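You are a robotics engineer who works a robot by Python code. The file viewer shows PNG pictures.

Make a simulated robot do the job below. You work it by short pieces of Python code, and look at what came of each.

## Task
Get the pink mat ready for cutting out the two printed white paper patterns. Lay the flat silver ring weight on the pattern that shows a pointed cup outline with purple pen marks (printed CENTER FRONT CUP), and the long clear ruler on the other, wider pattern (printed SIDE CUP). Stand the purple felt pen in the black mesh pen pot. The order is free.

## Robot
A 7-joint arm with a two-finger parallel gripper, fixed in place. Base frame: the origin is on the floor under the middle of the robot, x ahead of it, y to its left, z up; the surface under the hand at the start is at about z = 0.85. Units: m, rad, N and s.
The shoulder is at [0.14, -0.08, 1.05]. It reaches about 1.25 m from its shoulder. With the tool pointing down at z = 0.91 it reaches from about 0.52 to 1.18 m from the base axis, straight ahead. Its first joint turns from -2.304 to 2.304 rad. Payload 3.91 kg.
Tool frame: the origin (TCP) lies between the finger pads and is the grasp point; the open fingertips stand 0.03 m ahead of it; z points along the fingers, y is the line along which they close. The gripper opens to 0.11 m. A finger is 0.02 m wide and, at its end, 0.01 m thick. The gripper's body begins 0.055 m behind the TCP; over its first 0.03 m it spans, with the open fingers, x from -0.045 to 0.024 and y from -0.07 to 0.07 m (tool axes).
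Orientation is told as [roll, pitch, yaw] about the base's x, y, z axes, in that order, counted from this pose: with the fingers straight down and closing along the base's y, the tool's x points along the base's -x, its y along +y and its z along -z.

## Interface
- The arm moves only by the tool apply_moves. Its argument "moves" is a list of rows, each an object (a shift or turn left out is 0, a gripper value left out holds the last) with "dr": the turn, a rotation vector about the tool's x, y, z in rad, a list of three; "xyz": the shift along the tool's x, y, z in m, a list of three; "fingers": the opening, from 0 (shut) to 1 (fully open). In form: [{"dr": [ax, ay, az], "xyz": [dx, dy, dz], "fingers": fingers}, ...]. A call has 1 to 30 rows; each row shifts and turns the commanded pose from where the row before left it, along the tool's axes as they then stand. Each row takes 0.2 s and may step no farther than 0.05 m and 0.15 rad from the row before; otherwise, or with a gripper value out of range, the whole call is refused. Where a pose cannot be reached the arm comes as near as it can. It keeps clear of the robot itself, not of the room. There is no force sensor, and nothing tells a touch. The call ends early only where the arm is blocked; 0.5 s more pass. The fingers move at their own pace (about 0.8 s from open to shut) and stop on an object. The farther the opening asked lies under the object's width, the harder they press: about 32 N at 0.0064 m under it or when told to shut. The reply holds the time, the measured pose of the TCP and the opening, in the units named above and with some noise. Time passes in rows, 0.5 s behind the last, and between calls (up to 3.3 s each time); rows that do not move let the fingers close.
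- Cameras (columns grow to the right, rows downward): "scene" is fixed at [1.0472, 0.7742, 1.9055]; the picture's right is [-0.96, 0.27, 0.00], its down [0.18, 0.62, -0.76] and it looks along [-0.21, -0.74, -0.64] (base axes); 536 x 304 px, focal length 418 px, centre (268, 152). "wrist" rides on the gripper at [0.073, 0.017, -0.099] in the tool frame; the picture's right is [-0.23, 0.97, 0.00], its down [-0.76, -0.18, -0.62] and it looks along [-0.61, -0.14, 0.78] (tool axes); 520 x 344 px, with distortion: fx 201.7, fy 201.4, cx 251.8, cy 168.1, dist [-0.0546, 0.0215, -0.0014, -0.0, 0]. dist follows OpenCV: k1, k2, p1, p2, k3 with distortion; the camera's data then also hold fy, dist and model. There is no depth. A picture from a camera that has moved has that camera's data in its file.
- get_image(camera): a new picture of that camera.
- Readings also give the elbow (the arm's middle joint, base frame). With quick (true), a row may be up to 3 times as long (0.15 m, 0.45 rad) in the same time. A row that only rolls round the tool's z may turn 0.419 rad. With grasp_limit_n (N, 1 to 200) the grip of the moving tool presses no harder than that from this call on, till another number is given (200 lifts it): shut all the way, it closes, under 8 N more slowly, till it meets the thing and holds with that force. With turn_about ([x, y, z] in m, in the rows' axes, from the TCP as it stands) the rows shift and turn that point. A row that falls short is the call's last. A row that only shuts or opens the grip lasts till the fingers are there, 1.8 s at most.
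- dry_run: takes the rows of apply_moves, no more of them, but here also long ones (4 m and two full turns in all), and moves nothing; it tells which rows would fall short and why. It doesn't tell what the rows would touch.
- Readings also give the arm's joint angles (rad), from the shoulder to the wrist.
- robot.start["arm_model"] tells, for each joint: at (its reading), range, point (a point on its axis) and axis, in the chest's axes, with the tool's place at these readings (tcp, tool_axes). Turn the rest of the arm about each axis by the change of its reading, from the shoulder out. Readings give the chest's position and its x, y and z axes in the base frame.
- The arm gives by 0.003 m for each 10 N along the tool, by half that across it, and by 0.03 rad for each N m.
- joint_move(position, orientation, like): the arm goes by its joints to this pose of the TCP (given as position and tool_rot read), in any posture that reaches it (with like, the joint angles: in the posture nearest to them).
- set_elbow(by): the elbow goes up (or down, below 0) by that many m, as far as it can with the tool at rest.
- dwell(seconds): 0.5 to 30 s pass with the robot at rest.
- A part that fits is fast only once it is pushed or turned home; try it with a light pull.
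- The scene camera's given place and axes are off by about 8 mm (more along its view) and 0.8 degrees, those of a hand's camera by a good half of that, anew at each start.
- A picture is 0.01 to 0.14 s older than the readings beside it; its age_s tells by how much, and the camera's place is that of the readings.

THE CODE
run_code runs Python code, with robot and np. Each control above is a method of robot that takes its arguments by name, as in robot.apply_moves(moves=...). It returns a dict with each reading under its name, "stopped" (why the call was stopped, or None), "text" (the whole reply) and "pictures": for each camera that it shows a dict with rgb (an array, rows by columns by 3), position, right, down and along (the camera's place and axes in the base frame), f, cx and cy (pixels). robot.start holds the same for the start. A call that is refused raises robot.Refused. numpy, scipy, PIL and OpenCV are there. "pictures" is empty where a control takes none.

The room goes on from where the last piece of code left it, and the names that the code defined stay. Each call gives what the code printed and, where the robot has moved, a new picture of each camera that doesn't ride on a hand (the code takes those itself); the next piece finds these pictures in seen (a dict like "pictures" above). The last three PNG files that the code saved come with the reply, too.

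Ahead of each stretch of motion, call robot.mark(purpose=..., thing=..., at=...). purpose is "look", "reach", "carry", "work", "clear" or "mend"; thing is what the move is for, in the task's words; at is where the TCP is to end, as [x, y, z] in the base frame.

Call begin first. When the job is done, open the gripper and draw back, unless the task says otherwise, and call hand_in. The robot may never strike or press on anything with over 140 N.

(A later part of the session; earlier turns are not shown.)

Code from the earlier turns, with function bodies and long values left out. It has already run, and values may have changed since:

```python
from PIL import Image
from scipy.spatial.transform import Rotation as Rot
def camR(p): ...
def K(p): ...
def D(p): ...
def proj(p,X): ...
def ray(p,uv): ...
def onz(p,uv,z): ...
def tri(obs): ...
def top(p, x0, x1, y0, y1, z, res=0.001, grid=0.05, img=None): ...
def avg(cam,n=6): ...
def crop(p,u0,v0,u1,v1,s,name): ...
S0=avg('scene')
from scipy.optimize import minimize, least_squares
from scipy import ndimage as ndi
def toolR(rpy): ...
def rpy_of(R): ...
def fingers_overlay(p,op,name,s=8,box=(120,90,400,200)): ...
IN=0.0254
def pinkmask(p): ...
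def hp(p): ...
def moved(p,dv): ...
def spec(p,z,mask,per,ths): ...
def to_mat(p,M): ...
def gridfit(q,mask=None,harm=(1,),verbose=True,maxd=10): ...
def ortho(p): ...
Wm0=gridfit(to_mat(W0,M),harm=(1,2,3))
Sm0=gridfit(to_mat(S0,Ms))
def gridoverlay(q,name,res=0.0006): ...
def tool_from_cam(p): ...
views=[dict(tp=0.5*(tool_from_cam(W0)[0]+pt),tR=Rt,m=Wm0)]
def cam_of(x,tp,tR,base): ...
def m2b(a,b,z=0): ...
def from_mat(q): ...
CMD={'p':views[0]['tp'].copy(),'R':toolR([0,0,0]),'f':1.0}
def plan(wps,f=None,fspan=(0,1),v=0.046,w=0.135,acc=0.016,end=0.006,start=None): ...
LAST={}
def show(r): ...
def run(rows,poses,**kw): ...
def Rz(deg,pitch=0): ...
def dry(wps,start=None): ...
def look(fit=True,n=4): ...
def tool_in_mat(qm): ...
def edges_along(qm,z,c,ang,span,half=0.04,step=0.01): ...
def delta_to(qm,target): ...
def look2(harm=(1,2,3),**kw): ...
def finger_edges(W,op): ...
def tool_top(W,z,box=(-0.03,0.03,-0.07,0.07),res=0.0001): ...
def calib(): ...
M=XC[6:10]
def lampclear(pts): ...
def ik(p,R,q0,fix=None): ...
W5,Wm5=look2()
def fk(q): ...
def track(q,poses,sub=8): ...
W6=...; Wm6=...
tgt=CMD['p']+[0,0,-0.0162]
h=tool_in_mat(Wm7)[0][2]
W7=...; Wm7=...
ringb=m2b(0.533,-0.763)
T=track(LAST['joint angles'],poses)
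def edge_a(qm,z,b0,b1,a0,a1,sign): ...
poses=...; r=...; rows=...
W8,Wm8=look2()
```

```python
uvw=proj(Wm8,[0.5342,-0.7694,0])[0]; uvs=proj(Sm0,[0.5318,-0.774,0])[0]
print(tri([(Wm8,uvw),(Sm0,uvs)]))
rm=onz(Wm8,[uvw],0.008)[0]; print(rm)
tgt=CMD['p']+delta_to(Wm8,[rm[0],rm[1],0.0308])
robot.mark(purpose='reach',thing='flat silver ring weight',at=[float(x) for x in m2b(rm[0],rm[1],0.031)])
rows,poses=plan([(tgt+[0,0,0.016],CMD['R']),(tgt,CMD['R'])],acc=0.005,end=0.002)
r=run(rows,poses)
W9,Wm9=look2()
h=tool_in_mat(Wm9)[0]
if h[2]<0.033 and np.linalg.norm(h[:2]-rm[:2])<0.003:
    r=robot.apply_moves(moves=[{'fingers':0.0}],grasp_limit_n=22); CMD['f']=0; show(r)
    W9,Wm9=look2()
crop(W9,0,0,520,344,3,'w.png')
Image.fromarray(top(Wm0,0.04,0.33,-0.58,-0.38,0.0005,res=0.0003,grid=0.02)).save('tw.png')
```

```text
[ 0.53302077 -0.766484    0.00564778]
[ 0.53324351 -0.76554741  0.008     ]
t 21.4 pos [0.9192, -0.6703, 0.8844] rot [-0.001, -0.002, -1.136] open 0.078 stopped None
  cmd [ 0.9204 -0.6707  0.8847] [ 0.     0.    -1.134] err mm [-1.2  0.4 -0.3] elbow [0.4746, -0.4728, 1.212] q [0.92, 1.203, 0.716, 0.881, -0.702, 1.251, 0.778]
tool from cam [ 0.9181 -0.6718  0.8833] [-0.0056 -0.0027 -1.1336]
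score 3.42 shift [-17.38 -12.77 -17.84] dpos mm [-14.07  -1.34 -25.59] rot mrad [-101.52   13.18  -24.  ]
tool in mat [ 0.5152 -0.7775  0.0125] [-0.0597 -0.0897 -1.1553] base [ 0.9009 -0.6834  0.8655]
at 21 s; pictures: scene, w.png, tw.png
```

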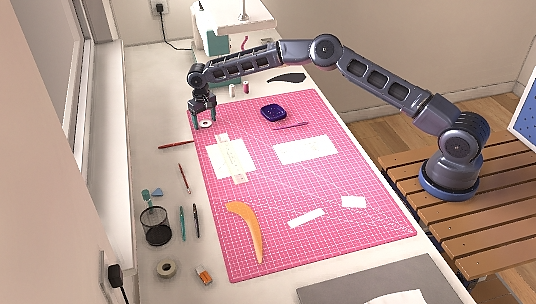

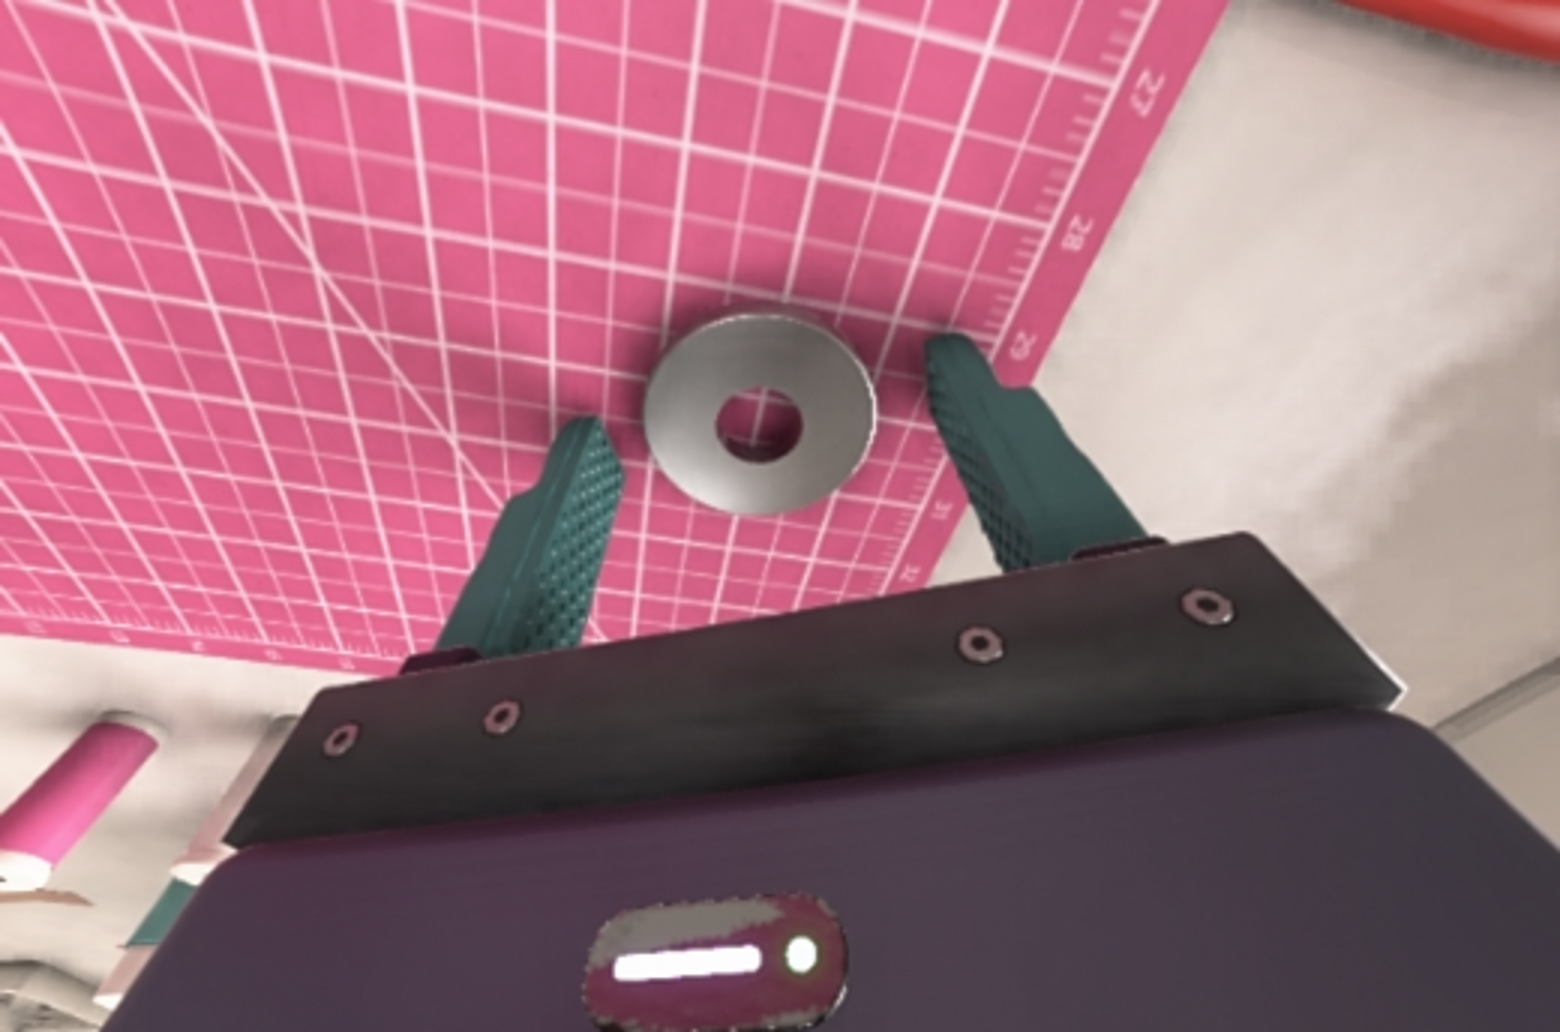

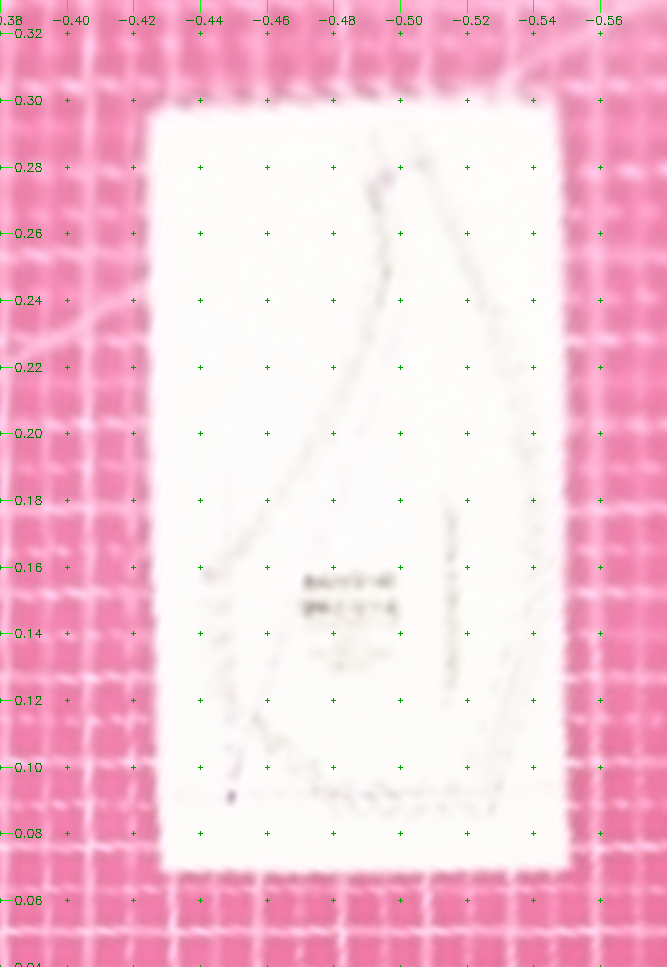

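```python
def gridfit2(q,maxd=0.45):
    mask=pinkmask(q); vv,uu=np.nonzero(mask); h=hp(q)[vv,uu]
    d=ray(q,np.c_[uu,vv]); X0=onz(q,np.c_[uu,vv],0)
    ok=(X0[:,0]>0.008)&(X0[:,0]<23*IN-.008)&(X0[:,1]<-0.008)&(X0[:,1]>-35*IN+.008)&(np.linalg.norm(X0-q['position'],axis=1)<maxd)
    d=d[ok];h=h[ok]; c=X0[ok].mean(0)
    def sc(v,H):
        Rm=Rot.from_rotvec(v[3:]*0.003).as_matrix()
        o=q['position']+v[:3]*0.001; dd=d@Rm.T
        X=o+dd*(-o[2]/dd[:,2])[:,None]
        return -sum(np.mean(h*(np.cos(2*np.pi*k*X[:,0]/IN)+np.cos(2*np.pi*k*X[:,1]/IN))) for k in H)+0.004*v@v
    v=np.zeros(6)
    for H in [(1,2),(1,2,3,4)]:
        r=minimize(sc,v,args=(H,),method='L-BFGS-B',bounds=[(-4,4)]*6); v=r.x
    Rm=Rot.from_rotvec(v[3:]*0.003).as_matrix(); o=dict(q); o['position']=q['position']+v[:3]*0.001
    for k in('right','down','along'): o[k]=Rm@q[k]
    print('score',round(-r.fun,2),'dpos mm',np.round(v[:3],2),'rot mrad',np.round(v[3:]*3,2)); return o
def look2(**kw):
    W=look(); qm=gridfit2(to_mat(W,M),**kw); p,R=tool_in_mat(qm)
    print('tool in mat',np.round(p,4),np.round(rpy_of(R),4),'base',np.round(m2b(*p),4)); return W,qm
W9,Wm9=look2()
h=tool_in_mat(Wm9)[0]
if h[2]<0.033 and np.linalg.norm(h[:2]-rm[:2])<0.003:
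    r=robot.apply_moves(moves=[{'fingers':0.0}],grasp_limit_n=22); CMD['f']=0; show(r)
    W9,Wm9=look2()
crop(W9,0,0,520,344,3,'w.png')
cf=m2b(0.17,-0.493)
rows,poses=plan([(CMD['p']+[0,0,0.045],CMD['R']),([cf[0],cf[1],0.935],Rz(-8)),([cf[0],cf[1],0.902],Rz(-8))],v=0.042,acc=0.011,end=0.004)
T=track(LAST['joint angles'],poses)
for (q,pts,e),(p,R) in zip(T,poses): print('  ',np.round(p,3),np.round(q,2),np.round(pts[3],2),round(e,3),lampclear(pts)[0])
```

```text
tool from cam [ 0.9181 -0.6718  0.8833] [-0.0056 -0.0027 -1.1336]
score 18.84 dpos mm [1.77 0.77 1.23] rot mrad [ 1.52 -2.03 -1.76]
tool in mat [ 0.5343 -0.7651  0.0315] [-0.0032 -0.0021 -1.1355] base [ 0.92   -0.6709  0.8844]
t 23.9 pos [0.919, -0.6701, 0.8841] rot [-0.001, -0.002, -1.136] open 0.0512 stopped None
  cmd [ 0.9204 -0.6707  0.8847] [ 0.     0.    -1.134] err mm [-1.4  0.6 -0.6] elbow [0.4746, -0.4728, 1.212] q [0.92, 1.201, 0.714, 0.883, -0.702, 1.25, 0.778]
tool from cam [ 0.9179 -0.6716  0.8831] [-0.0049 -0.0031 -1.1336]
score 19.68 dpos mm [1.74 0.62 0.86] rot mrad [ 1.58 -1.95 -2.04]
tool in mat [ 0.534  -0.7651  0.0309] [-0.0024 -0.0025 -1.1358] base [ 0.9197 -0.6709  0.8839]
   [ 0.92  -0.671  0.894] [ 0.92  1.19  0.72  0.88 -0.7   1.26  0.77] [ 0.48 -0.47  1.22] 0.0 0.112
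   [ 0.917 -0.668  0.914] [ 0.93  1.17  0.73  0.89 -0.69  1.28  0.77] [ 0.47 -0.47  1.23] 0.0 0.098
   [ 0.897 -0.653  0.93 ] [ 0.97  1.1   0.74  1.01 -0.69  1.24  0.75] [ 0.45 -0.47  1.26] 0.0 0.079
   [ 0.864 -0.629  0.93 ] [ 1.03  1.04  0.77  1.19 -0.7   1.18  0.72] [ 0.41 -0.48  1.3 ] 0.0 0.07
   [ 0.831 -0.604  0.931] [ 1.09  0.98  0.79  1.34 -0.72  1.12  0.68] [ 0.38 -0.48  1.33] 0.0 0.068
   [ 0.797 -0.579  0.931] [ 1.15  0.92  0.82  1.48 -0.73  1.06  0.64] [ 0.36 -0.48  1.35] 0.0 0.073
   [ 0.764 -0.554  0.932] [ 1.2   0.87  0.85  1.6  -0.74  1.01  0.59] [ 0.33 -0.47  1.37] 0.0 0.082
   [ 0.73  -0.529  0.932] [ 1.25  0.83  0.88  1.72 -0.76  0.97  0.54] [ 0.3  -0.47  1.39] 0.0 0.098
   [ 0.697 -0.504  0.933] [ 1.3   0.78  0.91  1.83 -0.77  0.93  0.49] [ 0.28 -0.46  1.41] 0.0 0.117
   [ 0.663 -0.479  0.933] [ 1.36  0.74  0.95  1.94 -0.79  0.89  0.44] [ 0.26 -0.45  1.43] 0.0 0.137
   [ 0.63  -0.454  0.934] [ 1.42  0.7   0.99  2.04 -0.8   0.85  0.38] [ 0.23 -0.44  1.45] 0.0 0.162
   [ 0.599 -0.431  0.934] [ 1.47  0.66  1.02  2.13 -0.81  0.81  0.33] [ 0.21 -0.43  1.46] 0.0 0.186
   [ 0.574 -0.413  0.935] [ 1.51  0.63  1.06  2.2  -0.82  0.78  0.29] [ 0.2  -0.42  1.47] 0.0 0.207
   [ 0.559 -0.401  0.925] [ 1.53  0.63  1.06  2.24 -0.85  0.75  0.27] [ 0.19 -0.41  1.47] 0.0 0.226
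   [ 0.556 -0.399  0.91 ] [ 1.51  0.64  1.03  2.26 -0.88  0.73  0.29] [ 0.2  -0.42  1.47] 0.0 0.236
   [ 0.556 -0.399  0.902] [ 1.49  0.65  1.01  2.26 -0.9   0.72  0.31] [ 0.21 -0.42  1.46] 0.0 0.24
at 24 s; pictures: scene, w.png
```

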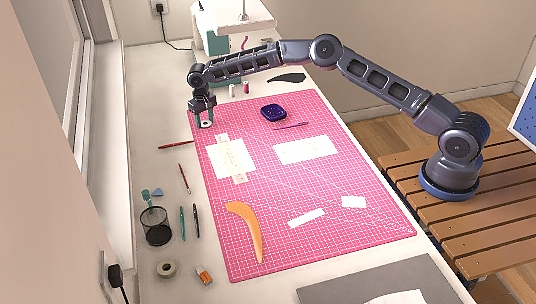

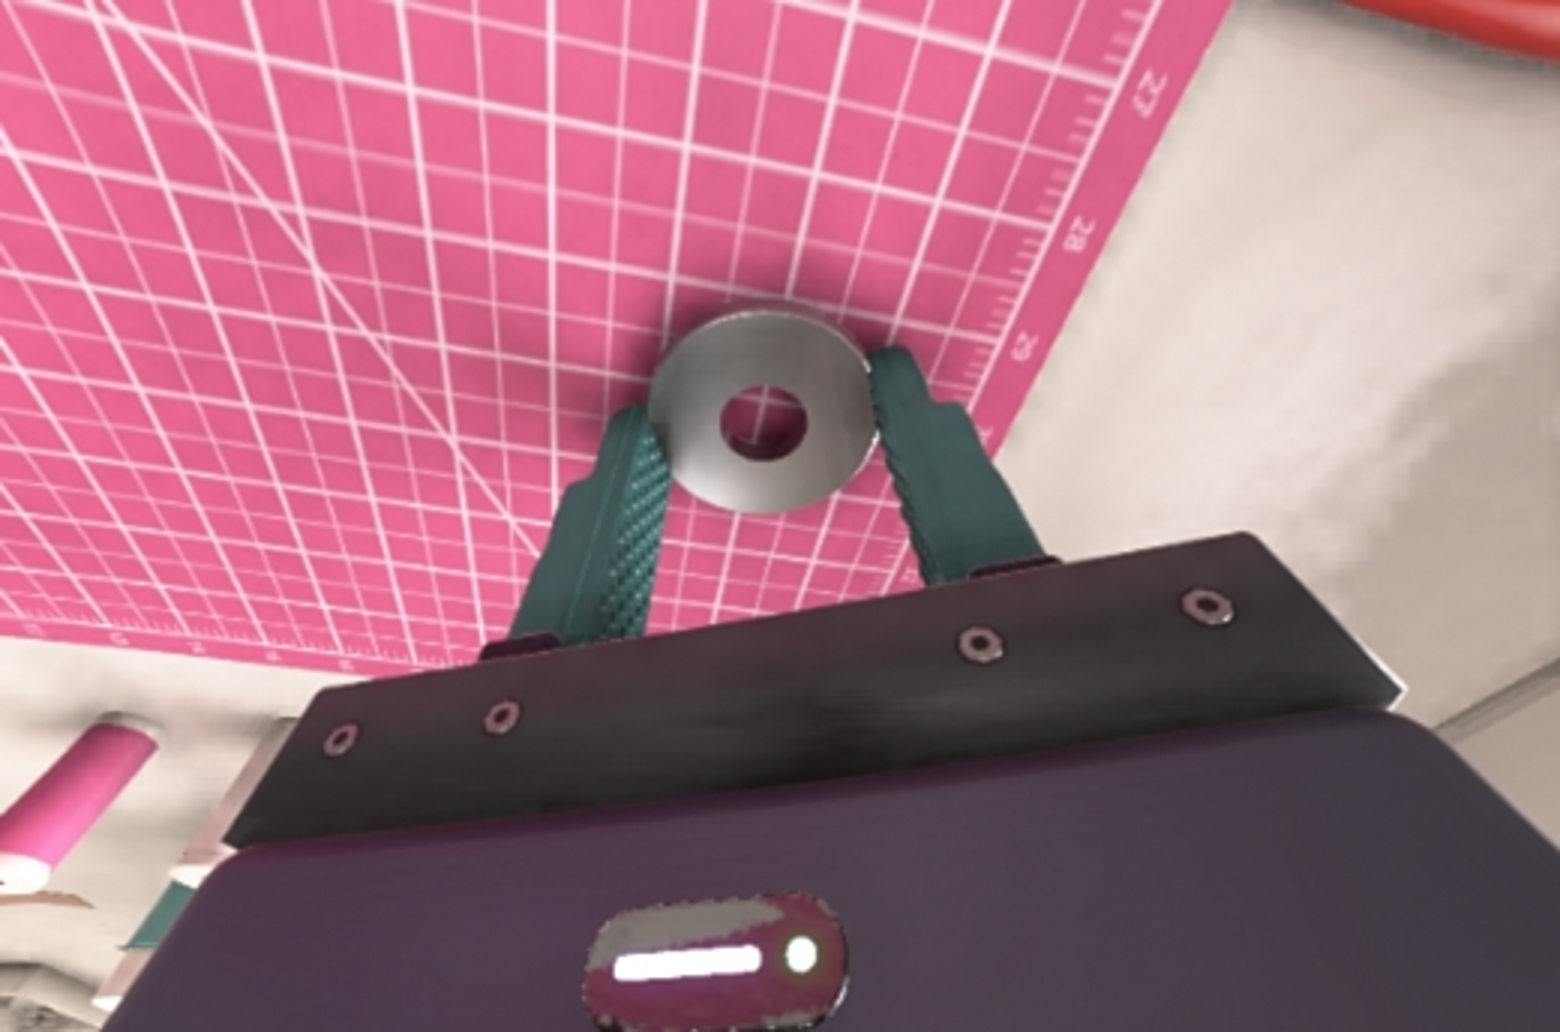

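```python
robot.mark(purpose='carry',thing='flat silver ring weight',at=[float(cf[0]),float(cf[1]),0.885])
rows,poses=plan([(CMD['p']+[0,0,0.032],CMD['R']),([0.74,-0.535,0.918],Rz(-36)),([cf[0],cf[1],0.93],Rz(-8)),([cf[0],cf[1],0.902],Rz(-8))],v=0.04,acc=0.010,end=0.004)
T=track(LAST['joint angles'],poses); print(len(rows),min(lampclear(t[1])[0] for t in T),robot.dry_run(moves=rows)['text'])
r=run(rows,poses)
W10,Wm10=look2()
crop(W10,0,0,520,344,3,'w.png')
Image.fromarray(top(Wm10,0.06,0.33,-0.80,-0.40,0.0005,res=0.0003,grid=0.02)).save('tw.png')
```

```text
17 0.074 every row is in reach
t 27.8 pos [0.556, -0.3974, 0.9012] rot [-0.002, 0.001, -0.14] open 0.0513 stopped None
  cmd [ 0.5557 -0.3989  0.902 ] [ 0.    0.   -0.14] err mm [ 0.3  1.5 -0.8] elbow [0.2094, -0.4181, 1.4689] q [1.482, 0.651, 1.002, 2.258, -0.899, 0.714, 0.311]
tool from cam [ 0.5545 -0.3981  0.9001] [-0.0044  0.0016 -0.1402]
score 24.67 dpos mm [1.57 0.14 0.62] rot mrad [ 1.3  -0.8   0.85]
tool in mat [ 0.1705 -0.492   0.0477] [-0.003   0.001  -0.1395] base [ 0.5562 -0.3978  0.9007]
at 28 s; pictures: scene, w.png, tw.png
```

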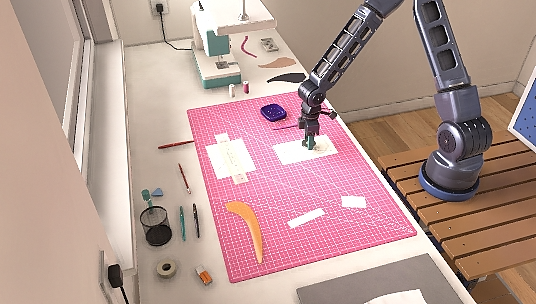

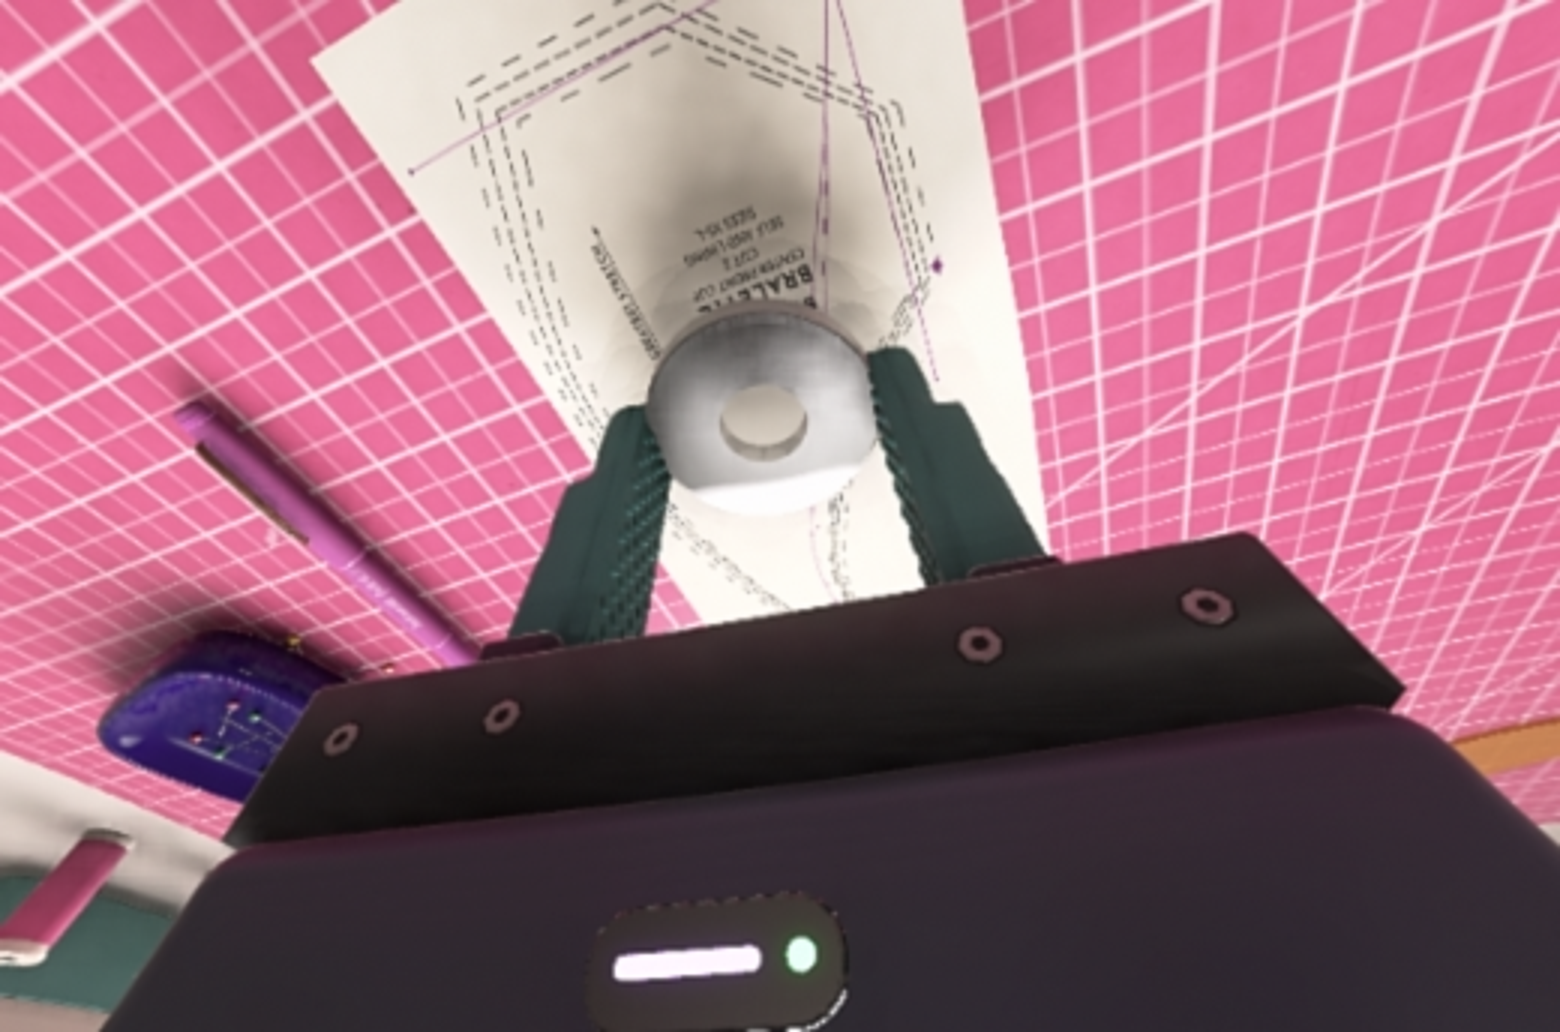

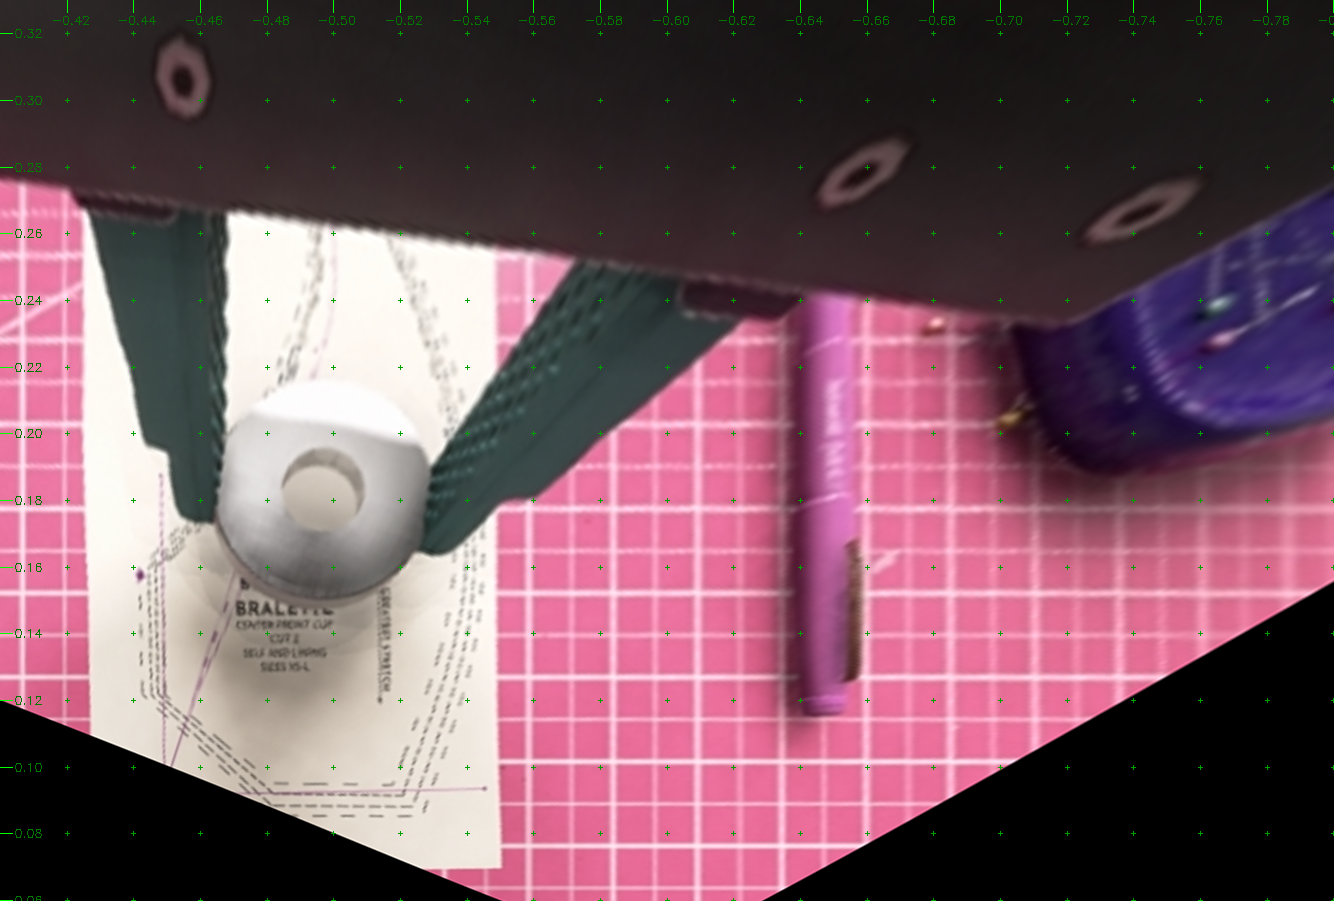

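```python
views.append(dict(tp=0.5*(W10['tp']+np.array(LAST['position'])),tR=Rot.from_matrix([W10['tR'],toolR(LAST['tool_rot'])]).mean().as_matrix(),m=Wm10))
rows,poses=plan([(CMD['p']+[0,0,-0.0168],CMD['R'])],acc=0.004,end=0.002)
r=run(rows,poses)
W11,Wm11=look2()
h=tool_in_mat(Wm11)[0][2]
if h<0.0332:
    robot.mark(purpose='clear',thing='flat silver ring weight',at=[0.556,-0.398,0.885])
    r=robot.apply_moves(moves=[{'fingers':0.07/0.11}]); CMD['f']=0.07/0.11; show(r)
    W11,Wm11=look2()
crop(W11,0,0,520,344,3,'w.png')
S1=avg('scene',8); Sm1=dict(Sm0); Sm1['rgb']=S1['rgb']
crop(S0,130,180,200,255,14,'c.png')
ims=[top(q,0.10,0.30,-0.70,-0.60,0.0055,res=0.00025,grid=0.02) for q in (Wm0,Wm10,Wm6,Sm0)]
Image.fromarray(np.hstack(ims)).save('tw.png')
```

```text
t 28.9 pos [0.5556, -0.3977, 0.8853] rot [-0.002, 0.001, -0.14] open 0.0513 stopped None
  cmd [ 0.5557 -0.3989  0.8852] [ 0.    0.   -0.14] err mm [-0.1  1.2  0.1] elbow [0.2149, -0.4327, 1.4551] q [1.461, 0.675, 0.974, 2.262, -0.942, 0.698, 0.344]
tool from cam [ 0.5551 -0.3989  0.8837] [-0.0038 -0.0007 -0.1376]
score 22.22 dpos mm [1.01 0.29 1.22] rot mrad [ 0.28  1.87 -1.48]
tool in mat [ 0.1702 -0.4929  0.0318] [-0.0038  0.0012 -0.1392] base [ 0.5559 -0.3987  0.8848]
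t 29.4 pos [0.5557, -0.3978, 0.8851] rot [-0.002, 0.001, -0.14] open 0.0701 stopped None
  cmd [ 0.5557 -0.3989  0.8852] [ 0.    0.   -0.14] err mm [ 0.   1.1 -0.1] elbow [0.2149, -0.4327, 1.4551] q [1.459, 0.675, 0.972, 2.26, -0.942, 0.698, 0.344]
tool from cam [ 0.5551 -0.3989  0.8835] [-0.0038 -0.0008 -0.1375]
score 21.77 dpos mm [0.98 0.18 0.89] rot mrad [ 0.41  1.63 -1.62]
tool in mat [ 0.1702 -0.493   0.0313] [-0.0036  0.0008 -0.1392] base [ 0.5559 -0.3988  0.8843]
at 29 s; pictures: scene, w.png, c.png, tw.png
```

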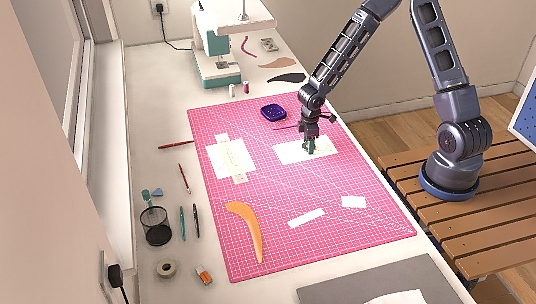

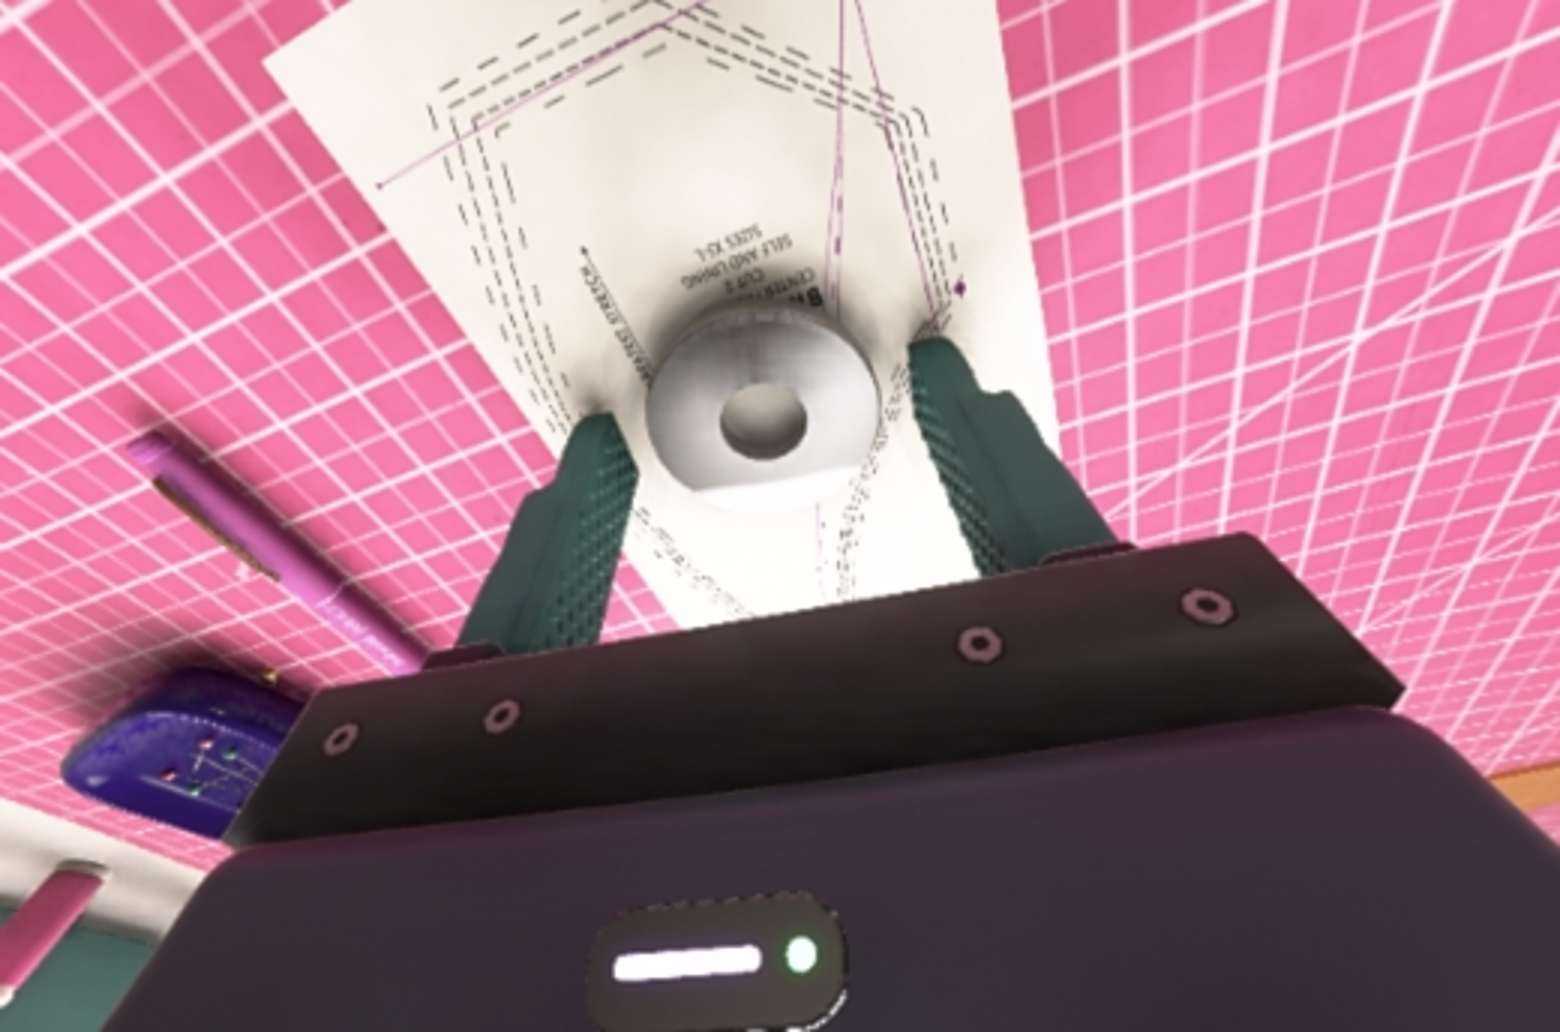

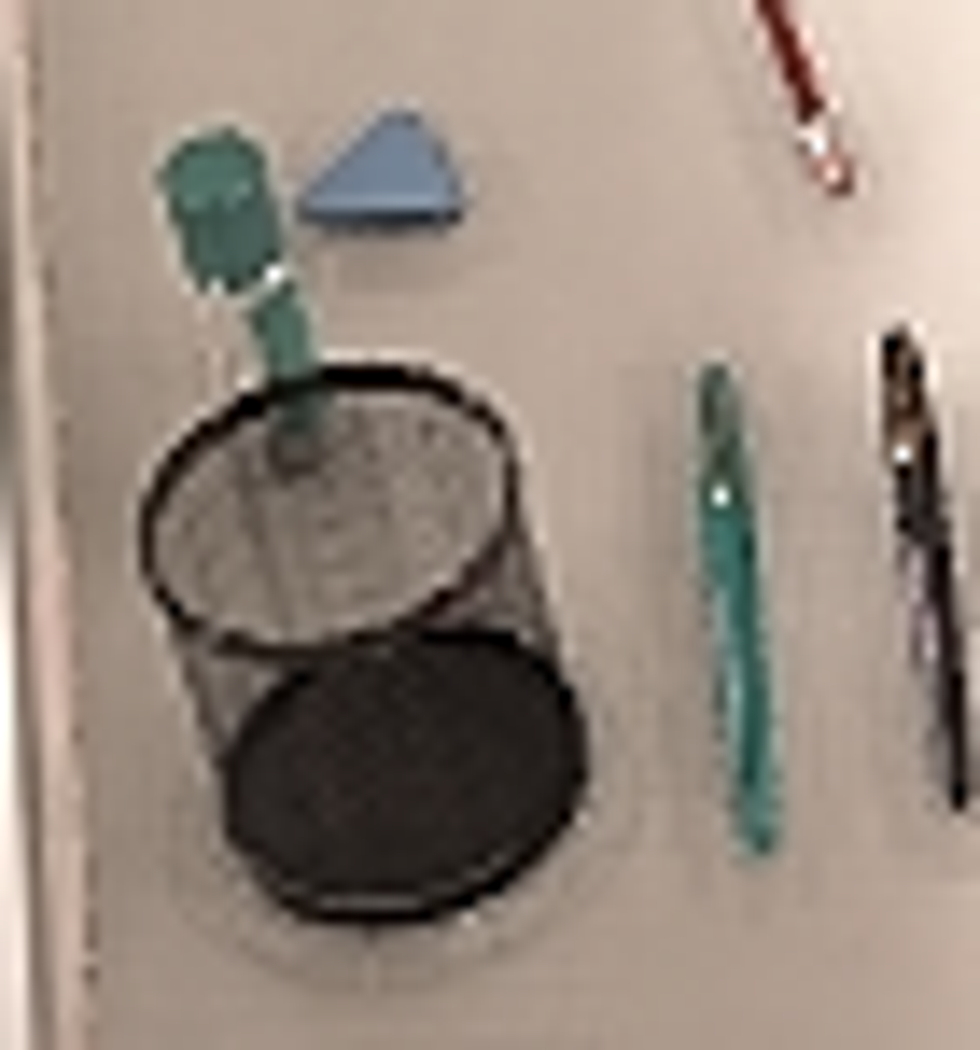

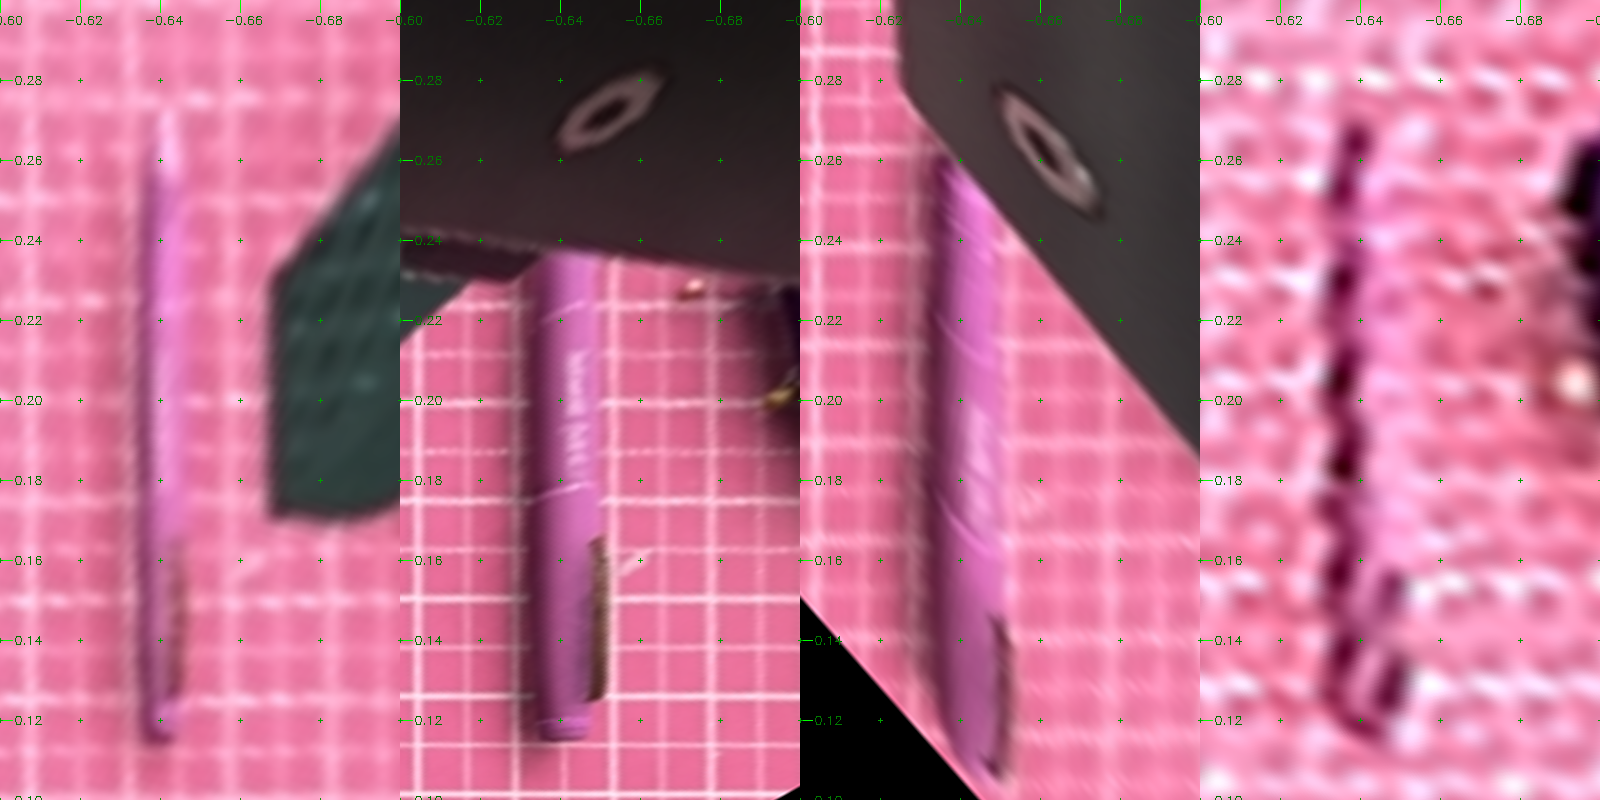

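```python
XC=calib(); M=XC[6:10]; Sb=from_mat(Sm0)
cv=lambda L:np.array(L)/14+[130,180]-0.5
rim=cv([(147,540),(350,374),(514,470),(290,655),(205,432),(465,397),(490,552),(400,628),(188,622)])
bas=cv([(229,810),(588,760),(380,922),(440,632),(280,895),(530,865),(550,672),(290,690)])
def res(x):
    a=onz(Sb,rim,x[3]); b=onz(Sb,bas,0.852)
    return np.r_[np.linalg.norm(a[:,:2]-x[:2],axis=1)-x[2],np.linalg.norm(b[:,:2]-x[:2],axis=1)-x[4]]
s=least_squares(res,[1.16,-0.11,0.04,0.95,0.04]); POT=s.x; print('pot',np.round(POT,4),np.round(s.fun*1e3,1))
crop(S0,70,20,210,304,5,'c.png')
print('table back edge',np.round(onz(Sb,[(124,48),(130,130),(136,250),(139,295)],0.85),3))
print('from W8',np.round(onz(from_mat(Wm8),np.array([(1410,652),(1550,550)])/3,0.85),3))
for z in (0.87,0.9,0.93,0.96,1.0): print('sill front',z,np.round(onz(Sb,[(121,41),(133,268)],z),3).tolist())
```

```text
cam d [ 0.48 -1.67 -2.01 -5.45 -1.98 13.09] mat [0.3855, 0.0942, 0.8529, -0.0007] hw,gap [0.0098 0.0011] cost 4.0
pot [ 1.1611 -0.1295  0.0395  0.9428  0.0405] [-0.2  0.2 -0.5  1.   0.4 -0.1 -0.9  0.1  0.1 -0.9 -0.   0.4  1.1 -0.7
  0.8 -0.5 -0. ]
table back edge [[ 1.226 -1.52   0.85 ]
 [ 1.226 -0.728  0.85 ]
 [ 1.233 -0.092  0.85 ]
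 [ 1.233  0.067  0.85 ]]
from W8 [[ 1.242 -0.757  0.85 ]
 [ 1.237 -0.692  0.85 ]]
sill front 0.87 [[1.236, -1.571, 0.87], [1.242, -0.013, 0.87]]
sill front 0.9 [[1.231, -1.503, 0.9], [1.236, 0.01, 0.9]]
sill front 0.93 [[1.226, -1.435, 0.93], [1.231, 0.033, 0.93]]
sill front 0.96 [[1.221, -1.367, 0.96], [1.226, 0.056, 0.96]]
sill front 1.0 [[1.214, -1.276, 1.0], [1.219, 0.086, 1.0]]
at 29 s; pictures: c.png
```

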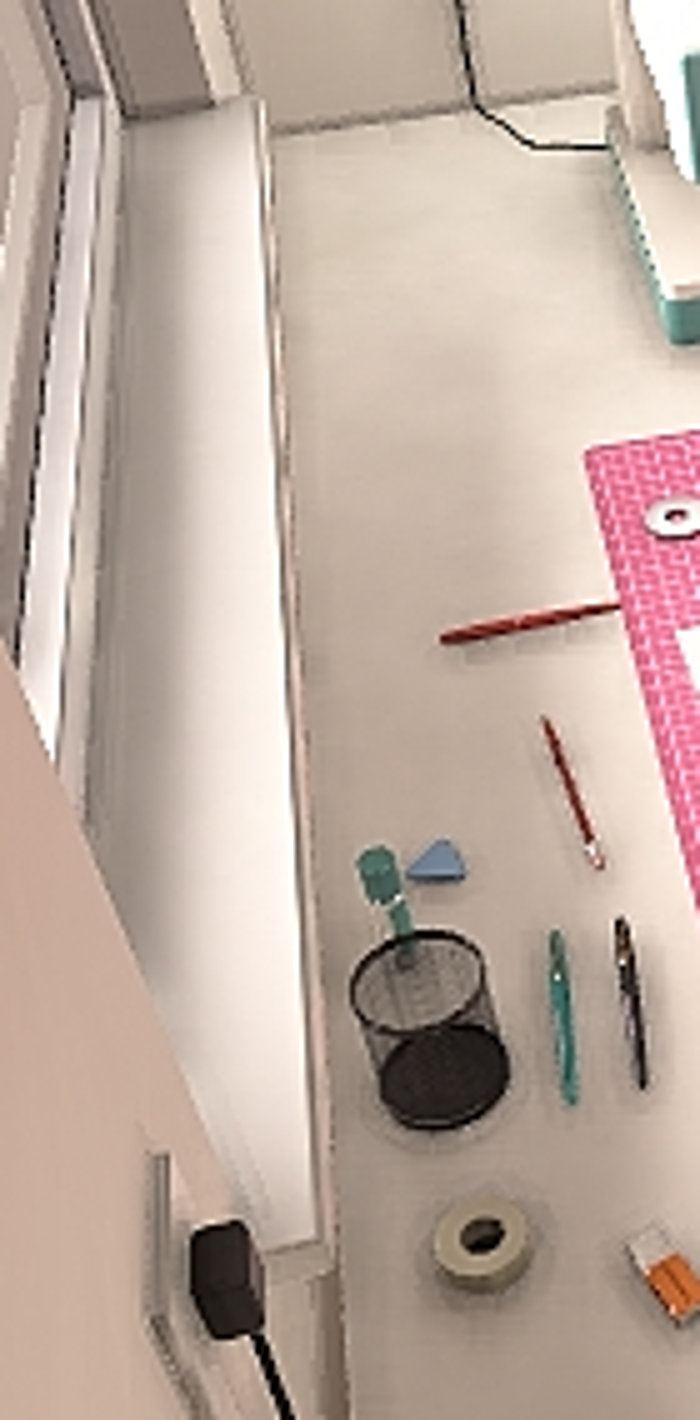

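```python
yawP=-0.5+np.degrees(M[3]); RP=Rz(yawP,15)
off=CMD['p']-m2b(*tool_in_mat(Wm11)[0]); print(off)
pg=m2b(0.2438,-0.6415,0.0326)+np.array([off[0],off[1],0.0005])
p1=CMD['p'].copy()
rows,poses=plan([(p1+[0,0,0.045],CMD['R']),(pg+[0.003,0,0.05],RP),(pg,RP)],f=0.028/0.11,fspan=(0.33,1),v=0.036,acc=0.008,end=0.002)
T=track(LAST['joint angles'],poses); print(len(rows),min(lampclear(t[1])[0] for t in T),robot.dry_run(moves=rows)['text'])
for x,(p,R) in zip(rows,poses): print(np.round(p,3),x.get('fingers'))
robot.mark(purpose='reach',thing='purple felt pen',at=[float(x) for x in pg])
r=run(rows,poses)
W12,Wm12=look2()
crop(W12,0,0,520,344,3,'w.png')
Image.fromarray(top(Wm12,0.10,0.32,-0.72,-0.56,0.0055,res=0.0002,grid=0.02)).save('tw.png')
```

```text
[ 2.30467801e-04 -2.03504971e-05  1.02577055e-03]
12 0.12 every row is in reach
[ 0.556 -0.399  0.891] None
[ 0.556 -0.399  0.903] None
[ 0.56  -0.406  0.921] None
[ 0.571 -0.428  0.931] 0.2545454545454546
[ 0.586 -0.458  0.932] 0.2545454545454546
[ 0.601 -0.487  0.934] 0.2545454545454546
[ 0.615 -0.514  0.935] 0.2545454545454546
[ 0.625 -0.535  0.929] 0.2545454545454546
[ 0.63  -0.545  0.914] 0.2545454545454546
[ 0.63  -0.547  0.9  ] 0.2545454545454546
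[ 0.629 -0.547  0.89 ] 0.2545454545454546
[ 0.629 -0.547  0.886] 0.2545454545454546
t 32.2 pos [0.6286, -0.5466, 0.886] rot [0.002, 0.26, -0.007] open 0.0283 stopped None
  cmd [ 0.6291 -0.5474  0.886 ] [-0.     0.262 -0.009] err mm [-0.5  0.8  0. ] elbow [0.2696, -0.4985, 1.3693] q [1.347, 0.892, 0.901, 1.803, -0.888, 1.168, -0.023]
tool from cam [ 0.6281 -0.5477  0.8835] [-2.000e-04  2.574e-01 -6.800e-03]
score 22.33 dpos mm [0.32 0.37 1.53] rot mrad [ 1.38  2.22 -1.12]
tool in mat [ 0.243  -0.6413  0.032 ] [ 0.0012  0.2596 -0.0069] base [ 0.6281 -0.5473  0.8849]
at 32 s; pictures: scene, w.png, tw.png
```

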